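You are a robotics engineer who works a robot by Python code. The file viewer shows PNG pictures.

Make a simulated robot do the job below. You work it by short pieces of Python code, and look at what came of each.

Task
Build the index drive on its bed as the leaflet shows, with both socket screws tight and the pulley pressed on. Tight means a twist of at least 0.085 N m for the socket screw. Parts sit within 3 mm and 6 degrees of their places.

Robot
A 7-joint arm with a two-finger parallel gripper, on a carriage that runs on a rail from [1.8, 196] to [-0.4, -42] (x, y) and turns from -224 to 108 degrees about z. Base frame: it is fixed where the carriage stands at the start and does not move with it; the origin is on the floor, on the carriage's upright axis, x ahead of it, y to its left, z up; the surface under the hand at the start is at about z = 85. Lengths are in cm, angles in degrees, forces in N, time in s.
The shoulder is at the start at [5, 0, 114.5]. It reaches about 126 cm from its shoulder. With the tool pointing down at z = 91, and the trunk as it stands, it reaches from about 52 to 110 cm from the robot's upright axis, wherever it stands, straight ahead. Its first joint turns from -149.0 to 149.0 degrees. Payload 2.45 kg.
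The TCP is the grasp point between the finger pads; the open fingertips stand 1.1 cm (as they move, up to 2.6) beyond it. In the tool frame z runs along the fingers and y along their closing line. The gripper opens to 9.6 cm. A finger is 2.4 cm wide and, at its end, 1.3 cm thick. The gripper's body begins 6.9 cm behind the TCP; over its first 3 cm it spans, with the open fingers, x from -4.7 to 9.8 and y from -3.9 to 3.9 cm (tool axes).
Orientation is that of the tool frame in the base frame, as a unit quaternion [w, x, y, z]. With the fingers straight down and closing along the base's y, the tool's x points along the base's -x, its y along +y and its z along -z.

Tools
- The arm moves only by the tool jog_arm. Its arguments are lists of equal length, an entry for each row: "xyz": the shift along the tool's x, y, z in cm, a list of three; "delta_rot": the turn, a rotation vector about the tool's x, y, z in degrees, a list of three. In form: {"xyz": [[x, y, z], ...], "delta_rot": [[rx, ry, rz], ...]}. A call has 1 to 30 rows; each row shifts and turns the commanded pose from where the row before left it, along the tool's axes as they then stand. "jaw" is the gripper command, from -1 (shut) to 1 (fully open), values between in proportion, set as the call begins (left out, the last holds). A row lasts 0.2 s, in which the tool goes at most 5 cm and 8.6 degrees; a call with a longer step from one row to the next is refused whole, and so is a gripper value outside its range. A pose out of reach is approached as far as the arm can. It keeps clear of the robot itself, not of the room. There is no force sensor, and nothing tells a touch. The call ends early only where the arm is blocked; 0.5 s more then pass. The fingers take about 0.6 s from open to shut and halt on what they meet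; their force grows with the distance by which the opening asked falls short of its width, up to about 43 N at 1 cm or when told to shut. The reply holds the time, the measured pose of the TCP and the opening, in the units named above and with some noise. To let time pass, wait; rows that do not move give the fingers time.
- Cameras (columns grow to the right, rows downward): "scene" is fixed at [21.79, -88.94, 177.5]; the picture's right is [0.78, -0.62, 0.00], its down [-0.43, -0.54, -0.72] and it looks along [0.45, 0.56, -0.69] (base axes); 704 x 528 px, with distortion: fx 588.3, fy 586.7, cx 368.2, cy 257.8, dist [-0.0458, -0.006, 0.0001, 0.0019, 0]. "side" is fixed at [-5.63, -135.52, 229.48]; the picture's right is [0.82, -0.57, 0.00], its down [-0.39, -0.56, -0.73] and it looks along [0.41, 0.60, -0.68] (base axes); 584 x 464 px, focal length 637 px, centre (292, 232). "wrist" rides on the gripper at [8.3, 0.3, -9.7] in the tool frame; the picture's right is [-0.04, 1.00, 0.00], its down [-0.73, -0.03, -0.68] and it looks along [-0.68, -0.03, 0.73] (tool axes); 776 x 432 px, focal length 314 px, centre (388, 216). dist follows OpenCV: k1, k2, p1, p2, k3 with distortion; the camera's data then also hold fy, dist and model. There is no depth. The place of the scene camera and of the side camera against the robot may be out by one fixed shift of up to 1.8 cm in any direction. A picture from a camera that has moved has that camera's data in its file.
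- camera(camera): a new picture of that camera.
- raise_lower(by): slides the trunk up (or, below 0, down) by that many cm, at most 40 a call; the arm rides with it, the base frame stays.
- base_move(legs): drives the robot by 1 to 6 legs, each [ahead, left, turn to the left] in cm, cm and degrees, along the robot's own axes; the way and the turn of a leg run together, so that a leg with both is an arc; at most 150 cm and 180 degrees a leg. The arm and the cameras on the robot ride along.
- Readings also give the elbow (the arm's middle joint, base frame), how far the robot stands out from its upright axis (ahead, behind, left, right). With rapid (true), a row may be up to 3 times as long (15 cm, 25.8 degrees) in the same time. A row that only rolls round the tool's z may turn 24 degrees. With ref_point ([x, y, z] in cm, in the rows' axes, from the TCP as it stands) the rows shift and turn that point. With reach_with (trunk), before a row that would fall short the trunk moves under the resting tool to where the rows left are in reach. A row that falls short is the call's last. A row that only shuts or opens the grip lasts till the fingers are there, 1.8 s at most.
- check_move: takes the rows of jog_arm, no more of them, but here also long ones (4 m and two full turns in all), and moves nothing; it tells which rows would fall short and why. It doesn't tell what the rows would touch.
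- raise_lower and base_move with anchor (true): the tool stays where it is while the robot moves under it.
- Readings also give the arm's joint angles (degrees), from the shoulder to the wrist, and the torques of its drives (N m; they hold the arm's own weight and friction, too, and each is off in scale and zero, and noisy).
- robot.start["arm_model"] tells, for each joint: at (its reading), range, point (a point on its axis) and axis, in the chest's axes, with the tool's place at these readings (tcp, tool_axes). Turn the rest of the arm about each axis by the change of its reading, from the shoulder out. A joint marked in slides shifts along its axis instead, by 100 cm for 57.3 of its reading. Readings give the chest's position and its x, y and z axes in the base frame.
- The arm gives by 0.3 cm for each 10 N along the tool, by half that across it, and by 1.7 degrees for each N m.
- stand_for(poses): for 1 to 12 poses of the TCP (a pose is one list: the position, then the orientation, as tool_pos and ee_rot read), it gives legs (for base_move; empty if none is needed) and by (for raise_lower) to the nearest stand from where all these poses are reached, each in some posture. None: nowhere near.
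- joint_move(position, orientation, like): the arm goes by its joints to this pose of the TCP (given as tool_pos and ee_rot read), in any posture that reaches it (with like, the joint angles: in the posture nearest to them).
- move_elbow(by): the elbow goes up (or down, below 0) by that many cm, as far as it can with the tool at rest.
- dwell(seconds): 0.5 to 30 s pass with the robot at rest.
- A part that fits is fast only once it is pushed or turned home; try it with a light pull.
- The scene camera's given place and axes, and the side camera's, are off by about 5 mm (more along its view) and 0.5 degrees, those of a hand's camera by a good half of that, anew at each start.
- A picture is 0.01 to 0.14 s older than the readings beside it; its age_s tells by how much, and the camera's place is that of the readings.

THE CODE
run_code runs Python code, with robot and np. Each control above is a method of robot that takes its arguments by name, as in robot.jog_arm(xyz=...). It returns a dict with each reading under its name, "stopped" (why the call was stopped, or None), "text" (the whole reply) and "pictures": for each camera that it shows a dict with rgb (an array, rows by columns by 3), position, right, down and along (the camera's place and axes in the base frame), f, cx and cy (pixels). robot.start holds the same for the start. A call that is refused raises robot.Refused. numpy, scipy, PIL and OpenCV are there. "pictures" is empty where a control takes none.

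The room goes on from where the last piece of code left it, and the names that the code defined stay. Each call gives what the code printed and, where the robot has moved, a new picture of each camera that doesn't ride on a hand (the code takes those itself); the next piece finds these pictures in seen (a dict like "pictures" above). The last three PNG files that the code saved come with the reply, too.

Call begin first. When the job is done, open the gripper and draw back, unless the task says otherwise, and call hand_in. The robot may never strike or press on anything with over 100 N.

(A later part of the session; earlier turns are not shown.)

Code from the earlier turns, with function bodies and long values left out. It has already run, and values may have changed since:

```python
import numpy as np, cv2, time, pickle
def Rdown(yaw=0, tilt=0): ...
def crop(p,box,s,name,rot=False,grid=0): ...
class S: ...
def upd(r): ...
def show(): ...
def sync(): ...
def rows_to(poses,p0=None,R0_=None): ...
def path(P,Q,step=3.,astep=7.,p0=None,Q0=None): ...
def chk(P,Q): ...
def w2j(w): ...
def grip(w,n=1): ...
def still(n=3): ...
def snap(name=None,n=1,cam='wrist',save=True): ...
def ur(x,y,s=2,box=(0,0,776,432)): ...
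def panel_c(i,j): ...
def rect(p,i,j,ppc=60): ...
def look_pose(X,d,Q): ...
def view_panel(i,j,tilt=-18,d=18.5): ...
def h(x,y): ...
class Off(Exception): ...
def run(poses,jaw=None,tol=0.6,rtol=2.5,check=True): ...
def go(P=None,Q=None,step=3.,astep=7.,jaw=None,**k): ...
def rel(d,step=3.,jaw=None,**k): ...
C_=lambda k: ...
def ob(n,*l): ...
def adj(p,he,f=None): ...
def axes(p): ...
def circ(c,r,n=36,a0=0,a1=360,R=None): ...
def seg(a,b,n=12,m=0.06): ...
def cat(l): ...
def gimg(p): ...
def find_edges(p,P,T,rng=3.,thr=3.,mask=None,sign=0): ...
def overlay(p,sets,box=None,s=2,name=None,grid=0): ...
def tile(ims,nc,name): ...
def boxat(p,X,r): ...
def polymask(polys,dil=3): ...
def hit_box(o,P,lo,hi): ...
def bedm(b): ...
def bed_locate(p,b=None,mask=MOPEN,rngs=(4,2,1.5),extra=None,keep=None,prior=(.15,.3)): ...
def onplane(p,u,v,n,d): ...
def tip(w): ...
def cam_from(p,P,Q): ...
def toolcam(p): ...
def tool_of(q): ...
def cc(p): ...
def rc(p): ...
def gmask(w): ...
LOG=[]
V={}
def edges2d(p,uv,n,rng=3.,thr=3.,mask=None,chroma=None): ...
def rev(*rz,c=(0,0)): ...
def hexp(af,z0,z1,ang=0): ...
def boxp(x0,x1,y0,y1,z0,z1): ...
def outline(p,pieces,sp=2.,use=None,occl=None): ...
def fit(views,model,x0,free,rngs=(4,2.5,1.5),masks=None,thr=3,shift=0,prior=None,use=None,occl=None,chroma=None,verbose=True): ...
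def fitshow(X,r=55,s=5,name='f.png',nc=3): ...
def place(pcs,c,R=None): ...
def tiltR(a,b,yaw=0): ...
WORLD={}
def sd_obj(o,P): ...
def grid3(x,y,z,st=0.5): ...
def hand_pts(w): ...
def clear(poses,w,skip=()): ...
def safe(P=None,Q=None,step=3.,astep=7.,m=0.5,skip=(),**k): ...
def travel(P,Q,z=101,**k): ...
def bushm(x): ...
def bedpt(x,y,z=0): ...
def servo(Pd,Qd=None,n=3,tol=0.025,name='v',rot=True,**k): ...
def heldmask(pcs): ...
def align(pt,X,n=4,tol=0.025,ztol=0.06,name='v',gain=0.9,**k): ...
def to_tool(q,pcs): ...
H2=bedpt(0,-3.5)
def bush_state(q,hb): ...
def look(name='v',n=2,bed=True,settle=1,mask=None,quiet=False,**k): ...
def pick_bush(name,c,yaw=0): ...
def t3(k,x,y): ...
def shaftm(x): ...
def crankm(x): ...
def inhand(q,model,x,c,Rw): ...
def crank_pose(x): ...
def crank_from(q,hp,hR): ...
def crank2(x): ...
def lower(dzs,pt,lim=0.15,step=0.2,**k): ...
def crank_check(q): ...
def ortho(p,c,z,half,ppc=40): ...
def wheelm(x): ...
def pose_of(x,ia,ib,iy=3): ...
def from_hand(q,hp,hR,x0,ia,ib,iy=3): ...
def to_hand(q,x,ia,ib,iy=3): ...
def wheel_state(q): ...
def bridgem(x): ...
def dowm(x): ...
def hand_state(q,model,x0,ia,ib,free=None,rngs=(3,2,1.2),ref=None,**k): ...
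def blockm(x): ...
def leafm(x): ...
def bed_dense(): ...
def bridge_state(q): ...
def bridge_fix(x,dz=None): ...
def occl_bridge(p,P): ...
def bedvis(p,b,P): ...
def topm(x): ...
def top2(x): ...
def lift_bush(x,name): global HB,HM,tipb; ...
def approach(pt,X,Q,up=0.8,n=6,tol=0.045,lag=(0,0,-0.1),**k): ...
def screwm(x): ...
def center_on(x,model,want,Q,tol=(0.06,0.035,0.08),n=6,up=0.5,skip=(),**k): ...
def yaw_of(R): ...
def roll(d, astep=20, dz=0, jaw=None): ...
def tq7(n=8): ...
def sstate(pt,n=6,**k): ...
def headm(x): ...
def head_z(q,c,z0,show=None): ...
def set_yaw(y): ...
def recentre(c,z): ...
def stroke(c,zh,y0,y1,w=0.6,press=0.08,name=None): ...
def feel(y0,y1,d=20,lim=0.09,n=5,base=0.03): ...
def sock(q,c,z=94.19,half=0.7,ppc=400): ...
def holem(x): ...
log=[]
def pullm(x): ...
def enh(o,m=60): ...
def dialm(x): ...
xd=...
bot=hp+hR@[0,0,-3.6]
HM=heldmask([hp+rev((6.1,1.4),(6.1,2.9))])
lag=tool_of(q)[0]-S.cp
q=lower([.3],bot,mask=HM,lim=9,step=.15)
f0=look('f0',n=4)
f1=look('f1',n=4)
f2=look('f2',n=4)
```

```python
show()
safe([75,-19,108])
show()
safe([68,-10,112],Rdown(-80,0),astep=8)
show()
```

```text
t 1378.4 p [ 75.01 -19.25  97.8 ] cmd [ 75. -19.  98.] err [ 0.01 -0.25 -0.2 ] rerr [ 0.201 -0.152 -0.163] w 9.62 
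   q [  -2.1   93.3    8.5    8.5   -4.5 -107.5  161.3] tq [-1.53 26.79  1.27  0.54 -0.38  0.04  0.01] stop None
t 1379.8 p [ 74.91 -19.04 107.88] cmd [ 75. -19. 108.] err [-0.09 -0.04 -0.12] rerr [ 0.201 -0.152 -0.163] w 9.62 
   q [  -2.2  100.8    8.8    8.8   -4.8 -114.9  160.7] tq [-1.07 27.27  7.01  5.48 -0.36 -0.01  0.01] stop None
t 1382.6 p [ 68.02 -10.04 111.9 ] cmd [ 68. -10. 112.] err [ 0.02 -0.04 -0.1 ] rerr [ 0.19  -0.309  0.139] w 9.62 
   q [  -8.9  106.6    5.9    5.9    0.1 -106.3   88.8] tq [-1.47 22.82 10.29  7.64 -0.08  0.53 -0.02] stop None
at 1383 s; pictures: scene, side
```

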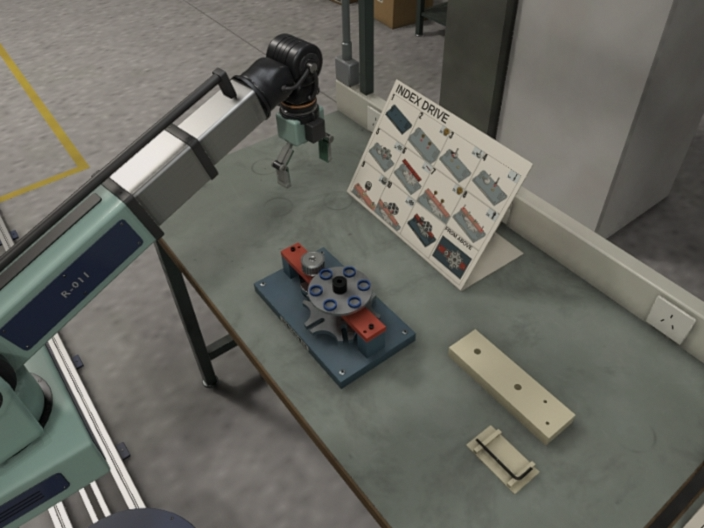

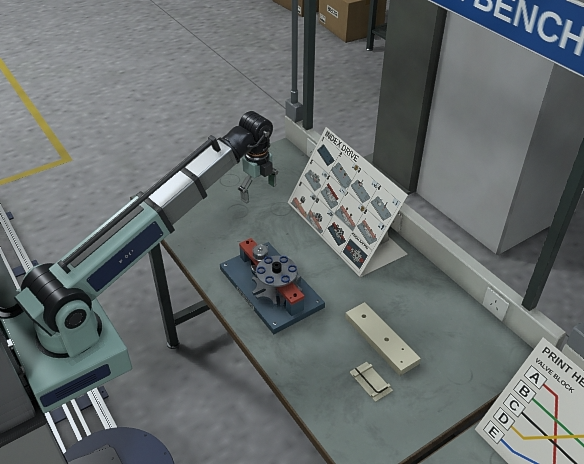

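View /workdir/runs/start0/row2.png

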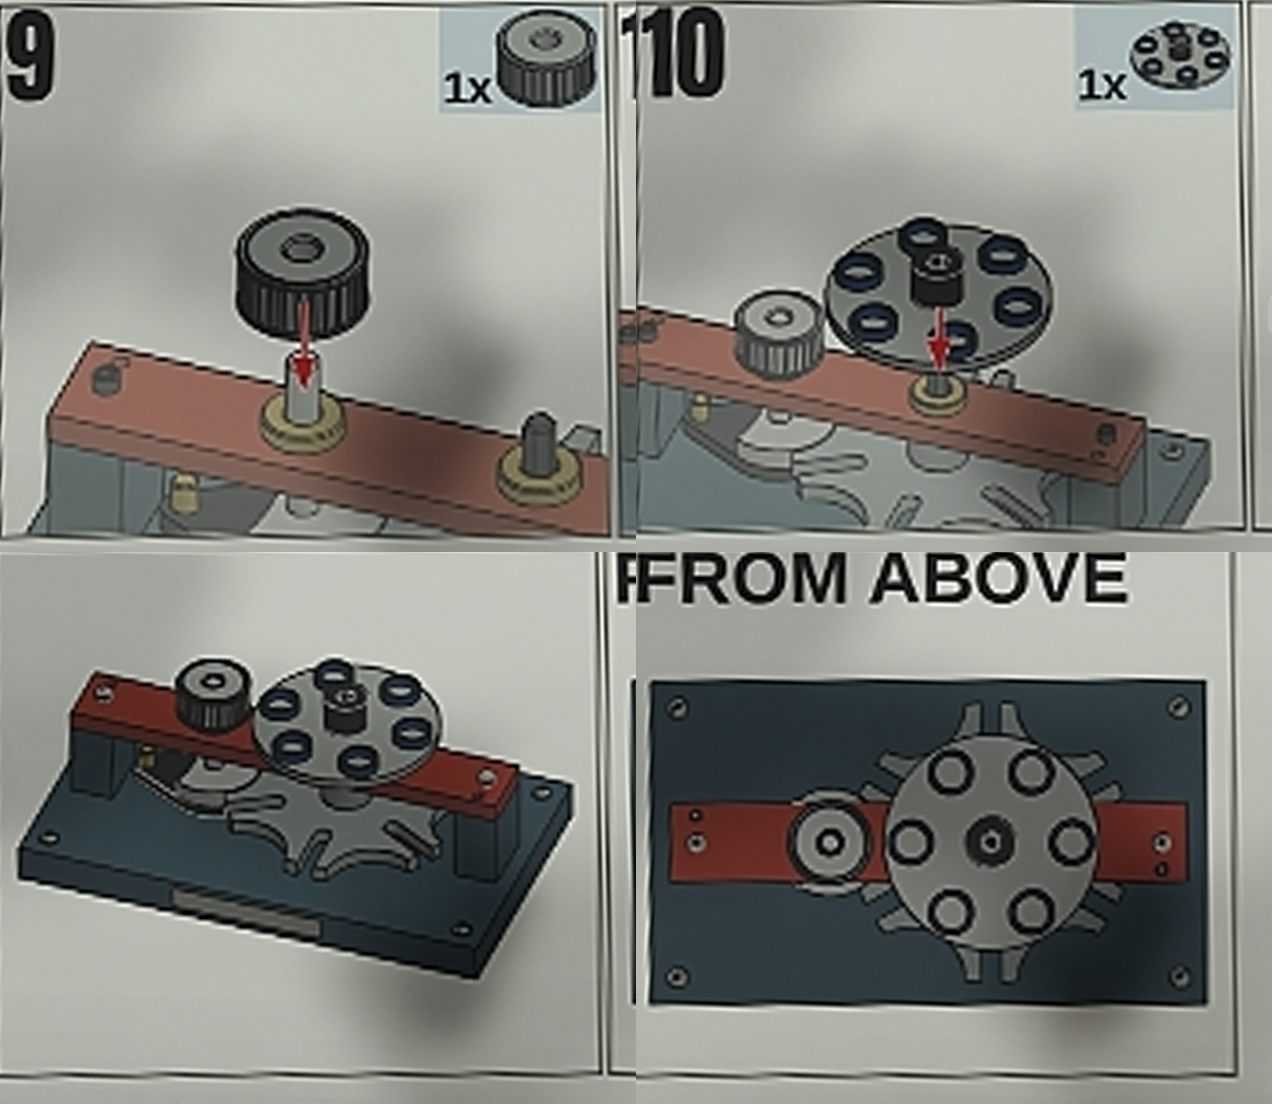

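View /workdir/runs/start0/row1.png

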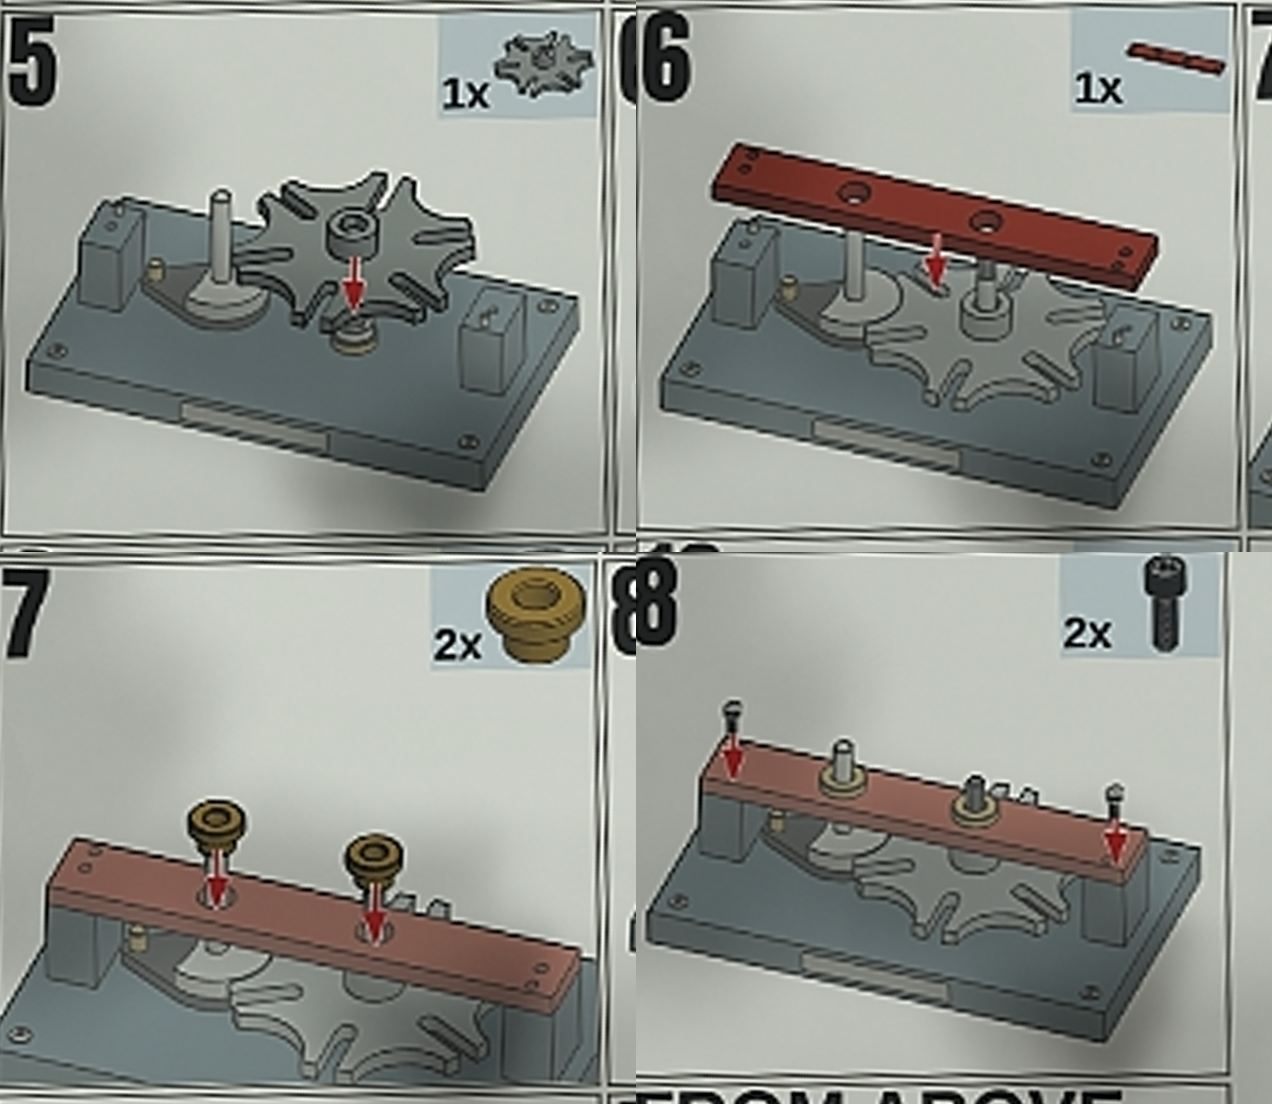

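View /workdir/runs/start0/L1.png

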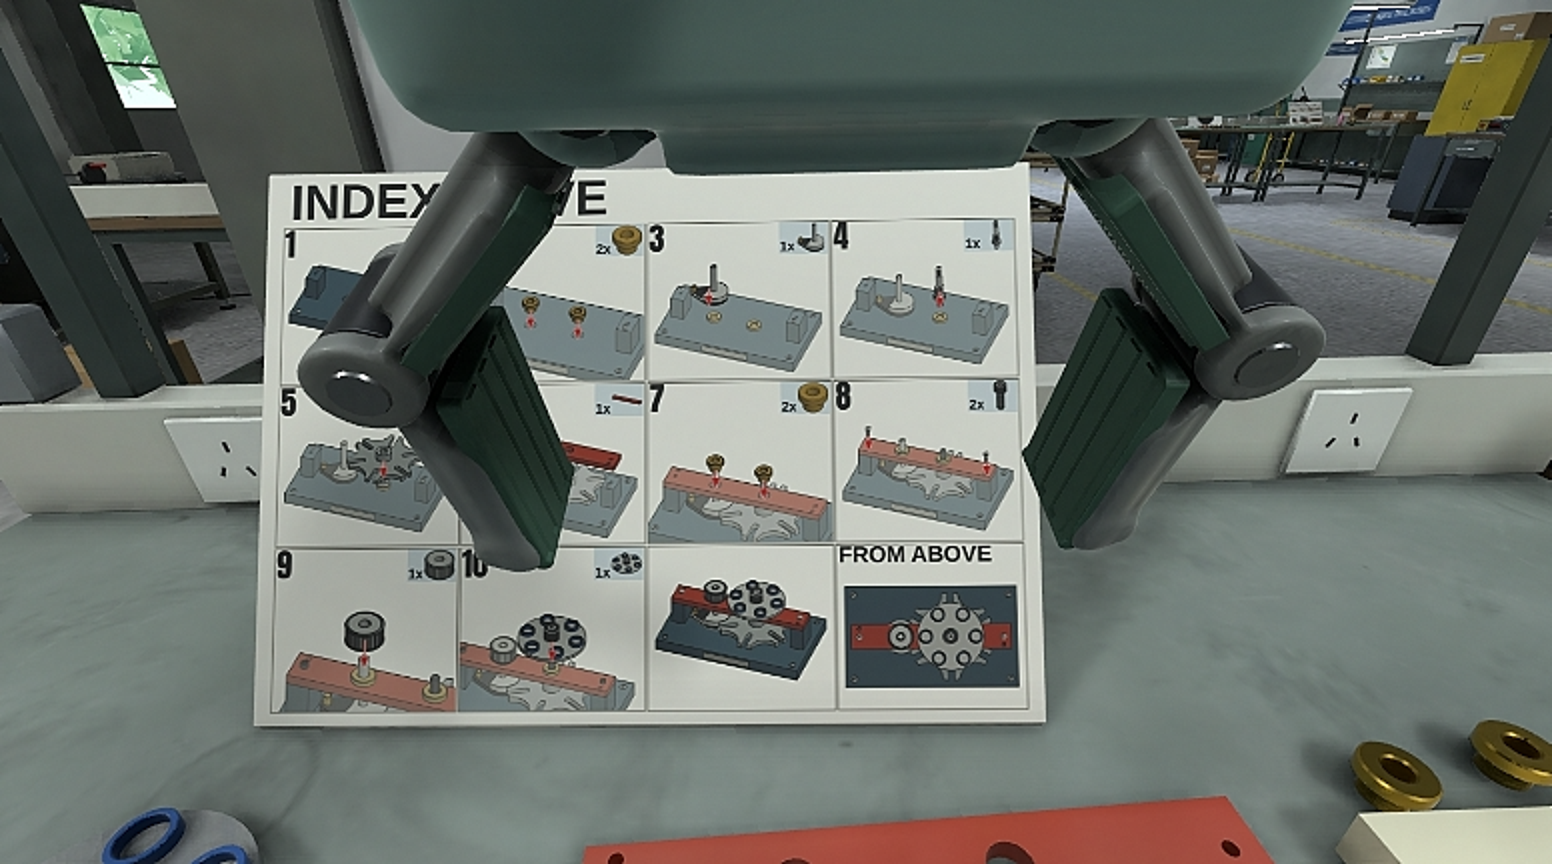

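```python
import inspect
from PIL import Image
def getp(x):
    return x[0] if isinstance(x,(list,tuple)) else x
for n in ('f0','f1','f2'):
    p=getp(V[n])
    print(n, {k:(np.round(v,3) if k!='rgb' and not isinstance(v,(str,dict)) else '') for k,v in p.items() if k in ('position','right','down','along','f','cx','cy')})
    im=Image.fromarray(np.asarray(p['rgb']).astype(np.uint8))
    im.resize((im.width*2,im.height*2),Image.LANCZOS).save(f'fin_{n}.png')
```

```text
f0 {'position': array([ 53.146, -21.239, 115.969]), 'right': array([0.037, 0.999, 0.003]), 'down': array([ 0.786, -0.031,  0.618]), 'along': array([ 0.617, -0.02 , -0.787]), 'f': np.float64(313.8), 'cx': np.float64(388.0), 'cy': np.float64(216.0)}
f1 {'position': array([ 45.932, -19.12 , 105.266]), 'right': array([0.039, 0.999, 0.005]), 'down': array([ 0.734, -0.032,  0.678]), 'along': array([ 0.678, -0.023, -0.735]), 'f': np.float64(313.8), 'cx': np.float64(388.0), 'cy': np.float64(216.0)}
f2 {'position': array([ 84.268, -16.658, 105.11 ]), 'right': array([ 0.304, -0.953,  0.011]), 'down': array([-0.512, -0.154,  0.845]), 'along': array([-0.803, -0.263, -0.535]), 'f': np.float64(313.8), 'cx': np.float64(388.0), 'cy': np.float64(216.0)}
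at 1383 s; pictures: fin_f0.png, fin_f1.png, fin_f2.png
```

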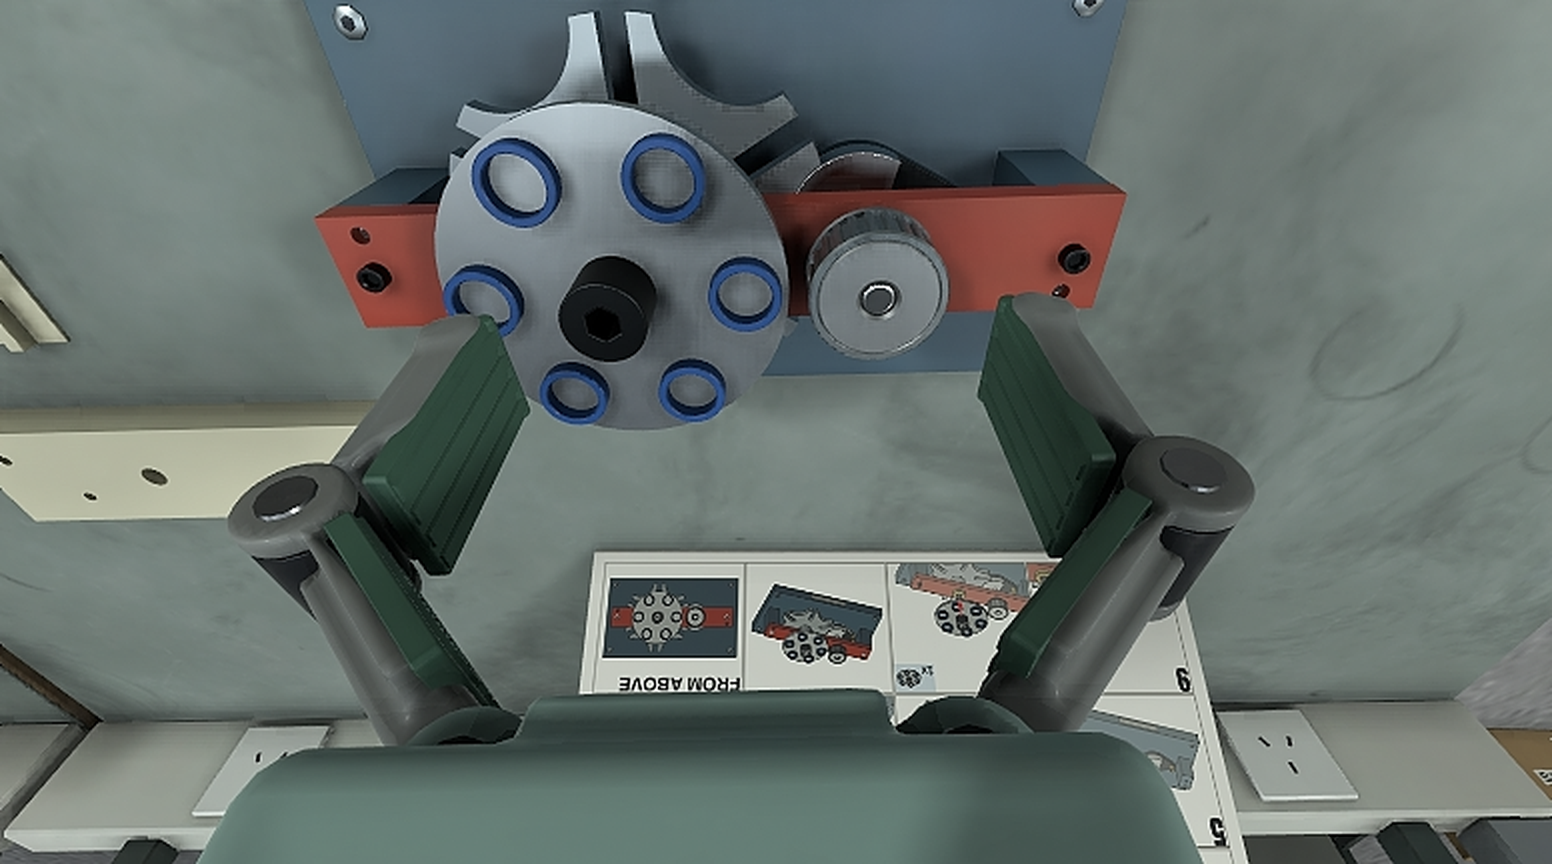

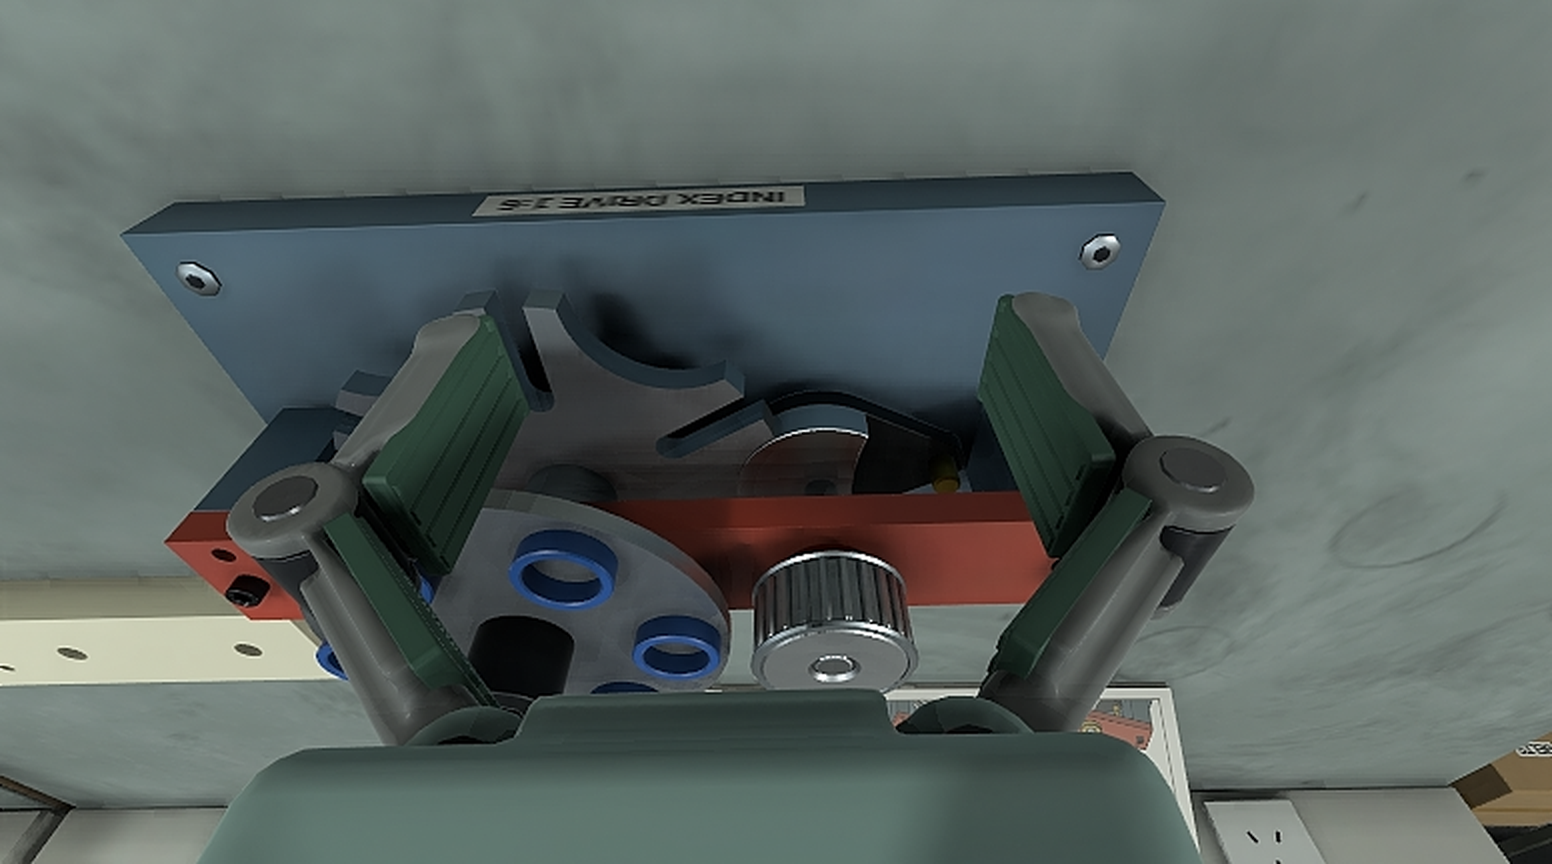

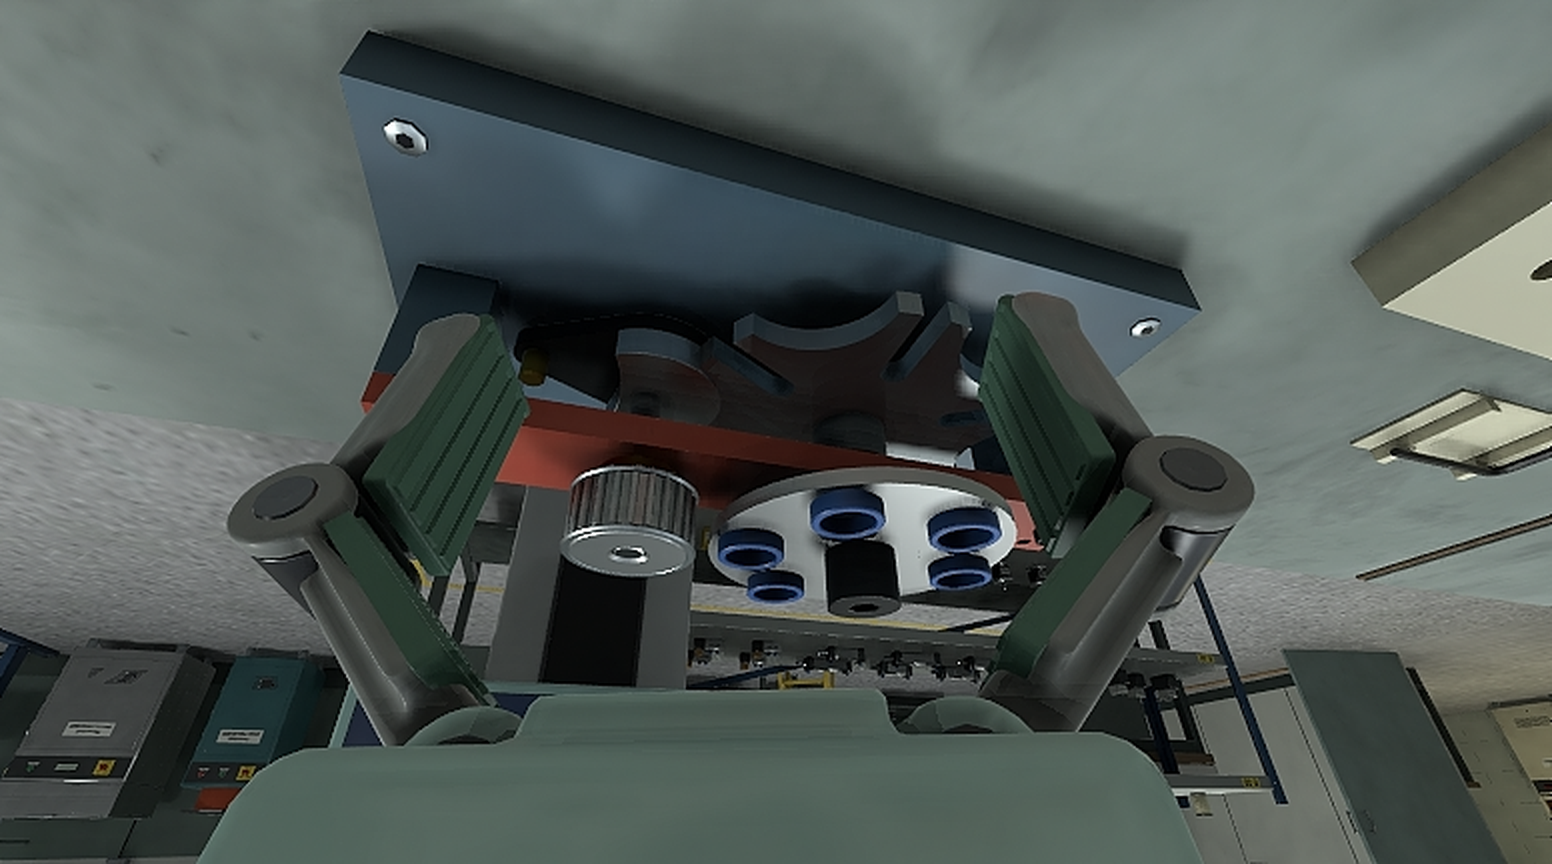

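```python
def ray_(p,u,v):
    d=np.array(p['along'])+np.array(p['right'])*(u-p['cx'])/p['f']+np.array(p['down'])*(v-p['cy'])/p['f']
    return np.array(p['position']),d/np.linalg.norm(d)
def tri_(obs):
    A=np.zeros((3,3));b=np.zeros(3)
    for p,u,v in obs:
        o,d=ray_(p,u,v);M=np.eye(3)-np.outer(d,d);A+=M;b+=M@o
    X=np.linalg.solve(A,b)
    return X,[np.linalg.norm(np.cross(X-ray_(p,u,v)[0],ray_(p,u,v)[1])) for p,u,v in obs]
p1,p2=getp(V['f1']),getp(V['f2'])
X,r=tri_([(p1,946/2,484/2),(p2,532/2,379/2)]);print('pin',X,r)
Y,r=tri_([(p1,834/2,667/2),(p2,628/2,553/2)]);print('pulley top centre',Y,r)
print('heading',np.degrees(np.arctan2(X[1]+18.085,X[0]-62.701)),np.degrees(np.arctan2(X[1]-Y[1],X[0]-Y[0])),'bed axis',np.degrees(np.arctan2(9,0.084)))
safe([62,5,114],Rdown(0,0),astep=8)
show()
```

```text
pin [ 62.675 -13.662  90.109] [np.float64(0.02699213108198823), np.float64(0.026992131081987187)]
pulley top centre [ 62.719 -18.13   96.824] [np.float64(0.021970181936846984), np.float64(0.02197018193684781)]
heading 90.33139100316869 90.55935242392744 bed axis 89.4652549182633
t 1385.2 p [ 62.04   4.88 113.87] cmd [ 62.   5. 114.] err [ 0.04 -0.12 -0.13] rerr [-0.    -0.229  0.115] w 9.62 
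   q [ -23.6  108.6    5.6    5.6   -0.1 -108.4   23.5] tq [-1.43 22.67 11.71  9.22 -0.12  0.42  0.02] stop None
at 1385 s; pictures: scene, side
```

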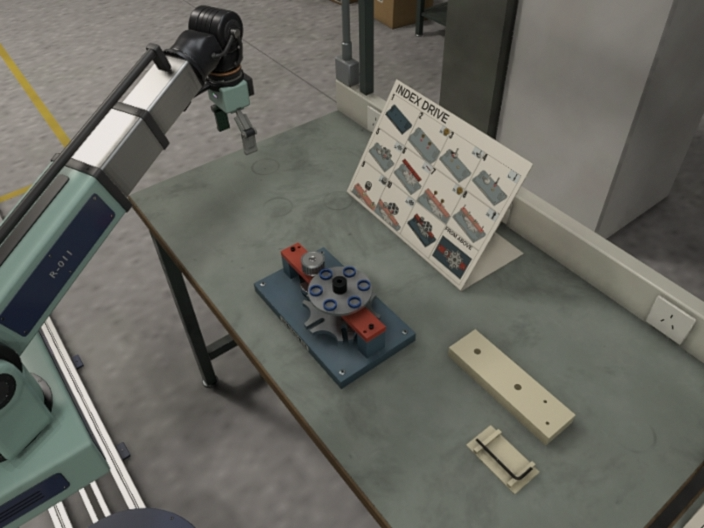

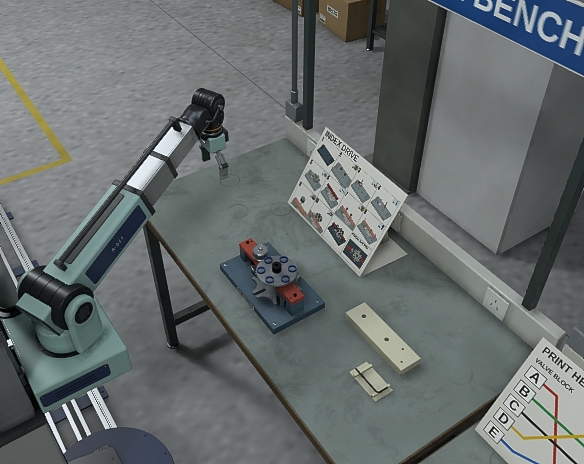

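```python
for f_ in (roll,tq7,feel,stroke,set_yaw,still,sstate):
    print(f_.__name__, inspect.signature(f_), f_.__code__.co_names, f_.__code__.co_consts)
for l in log: print(l if not isinstance(l,(tuple,list)) else [np.round(x,3) if not isinstance(x,str) else x for x in l])
print(LOG[0])
```

```text
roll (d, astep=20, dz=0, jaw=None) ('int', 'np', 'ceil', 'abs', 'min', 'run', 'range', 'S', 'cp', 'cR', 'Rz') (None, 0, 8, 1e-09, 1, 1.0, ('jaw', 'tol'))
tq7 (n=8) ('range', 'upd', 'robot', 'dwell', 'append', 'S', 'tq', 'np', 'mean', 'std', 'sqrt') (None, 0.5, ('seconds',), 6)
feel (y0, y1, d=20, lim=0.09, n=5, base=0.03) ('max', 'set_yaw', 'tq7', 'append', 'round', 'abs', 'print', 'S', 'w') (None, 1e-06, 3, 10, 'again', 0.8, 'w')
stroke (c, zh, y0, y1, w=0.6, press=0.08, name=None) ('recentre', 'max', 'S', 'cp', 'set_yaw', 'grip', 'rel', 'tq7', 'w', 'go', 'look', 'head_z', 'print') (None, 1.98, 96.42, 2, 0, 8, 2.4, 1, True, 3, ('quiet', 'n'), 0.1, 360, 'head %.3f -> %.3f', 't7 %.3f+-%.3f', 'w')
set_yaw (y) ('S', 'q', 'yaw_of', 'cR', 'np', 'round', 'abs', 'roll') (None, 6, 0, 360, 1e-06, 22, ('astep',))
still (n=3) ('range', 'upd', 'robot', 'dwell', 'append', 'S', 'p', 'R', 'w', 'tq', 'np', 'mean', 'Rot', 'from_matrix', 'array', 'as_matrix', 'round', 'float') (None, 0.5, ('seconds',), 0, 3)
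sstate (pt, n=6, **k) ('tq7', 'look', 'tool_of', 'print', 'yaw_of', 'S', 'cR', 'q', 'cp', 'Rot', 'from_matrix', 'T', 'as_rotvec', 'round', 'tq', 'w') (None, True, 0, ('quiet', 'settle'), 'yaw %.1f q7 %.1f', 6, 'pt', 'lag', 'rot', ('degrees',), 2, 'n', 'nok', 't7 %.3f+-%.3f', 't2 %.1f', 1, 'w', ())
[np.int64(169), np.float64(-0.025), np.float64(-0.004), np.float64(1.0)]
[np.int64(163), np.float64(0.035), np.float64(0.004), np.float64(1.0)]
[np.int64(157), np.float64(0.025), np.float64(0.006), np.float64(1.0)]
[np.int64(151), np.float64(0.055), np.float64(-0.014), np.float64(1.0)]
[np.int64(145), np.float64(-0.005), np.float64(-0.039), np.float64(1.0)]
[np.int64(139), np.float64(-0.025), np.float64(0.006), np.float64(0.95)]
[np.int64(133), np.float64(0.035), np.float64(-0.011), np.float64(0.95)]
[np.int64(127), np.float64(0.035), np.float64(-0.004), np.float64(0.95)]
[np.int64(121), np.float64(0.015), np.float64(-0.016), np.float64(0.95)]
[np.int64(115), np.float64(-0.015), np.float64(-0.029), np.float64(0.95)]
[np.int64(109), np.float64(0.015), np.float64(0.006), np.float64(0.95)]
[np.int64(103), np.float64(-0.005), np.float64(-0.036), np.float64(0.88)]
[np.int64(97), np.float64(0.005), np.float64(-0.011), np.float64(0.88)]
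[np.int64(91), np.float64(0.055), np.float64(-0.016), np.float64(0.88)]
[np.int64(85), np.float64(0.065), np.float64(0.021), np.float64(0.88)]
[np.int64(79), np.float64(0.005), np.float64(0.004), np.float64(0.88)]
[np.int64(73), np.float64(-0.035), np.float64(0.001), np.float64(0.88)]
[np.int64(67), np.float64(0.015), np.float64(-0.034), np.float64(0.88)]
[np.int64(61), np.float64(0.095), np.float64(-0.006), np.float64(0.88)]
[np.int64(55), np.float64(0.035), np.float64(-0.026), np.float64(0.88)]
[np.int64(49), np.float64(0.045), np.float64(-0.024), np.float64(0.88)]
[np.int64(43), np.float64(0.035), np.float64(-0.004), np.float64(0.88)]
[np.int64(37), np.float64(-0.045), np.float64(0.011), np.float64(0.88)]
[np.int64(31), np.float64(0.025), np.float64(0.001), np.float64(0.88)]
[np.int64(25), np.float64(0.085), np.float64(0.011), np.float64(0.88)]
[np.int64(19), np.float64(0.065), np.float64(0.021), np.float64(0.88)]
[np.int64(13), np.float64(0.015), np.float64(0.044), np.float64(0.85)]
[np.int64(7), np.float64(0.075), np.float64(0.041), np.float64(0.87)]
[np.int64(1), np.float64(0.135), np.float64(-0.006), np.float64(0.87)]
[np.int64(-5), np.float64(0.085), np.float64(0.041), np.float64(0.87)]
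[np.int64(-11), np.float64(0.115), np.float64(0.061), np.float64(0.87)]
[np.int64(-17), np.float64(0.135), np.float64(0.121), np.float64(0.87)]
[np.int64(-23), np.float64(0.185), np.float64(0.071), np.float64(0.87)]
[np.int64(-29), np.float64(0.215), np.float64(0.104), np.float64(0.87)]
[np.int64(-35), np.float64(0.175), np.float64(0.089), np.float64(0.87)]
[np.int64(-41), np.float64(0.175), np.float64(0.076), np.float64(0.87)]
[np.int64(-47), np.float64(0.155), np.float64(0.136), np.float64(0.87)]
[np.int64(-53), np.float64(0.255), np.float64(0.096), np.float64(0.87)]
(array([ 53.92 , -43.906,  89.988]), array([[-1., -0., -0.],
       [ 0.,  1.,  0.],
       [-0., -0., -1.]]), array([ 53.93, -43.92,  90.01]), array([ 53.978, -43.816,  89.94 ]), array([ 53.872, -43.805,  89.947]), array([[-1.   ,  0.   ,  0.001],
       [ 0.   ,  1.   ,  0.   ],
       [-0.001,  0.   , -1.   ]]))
at 1385 s; pictures: none, as the robot has not moved
```

Request:
hand_in()

```text
Handed in.
```

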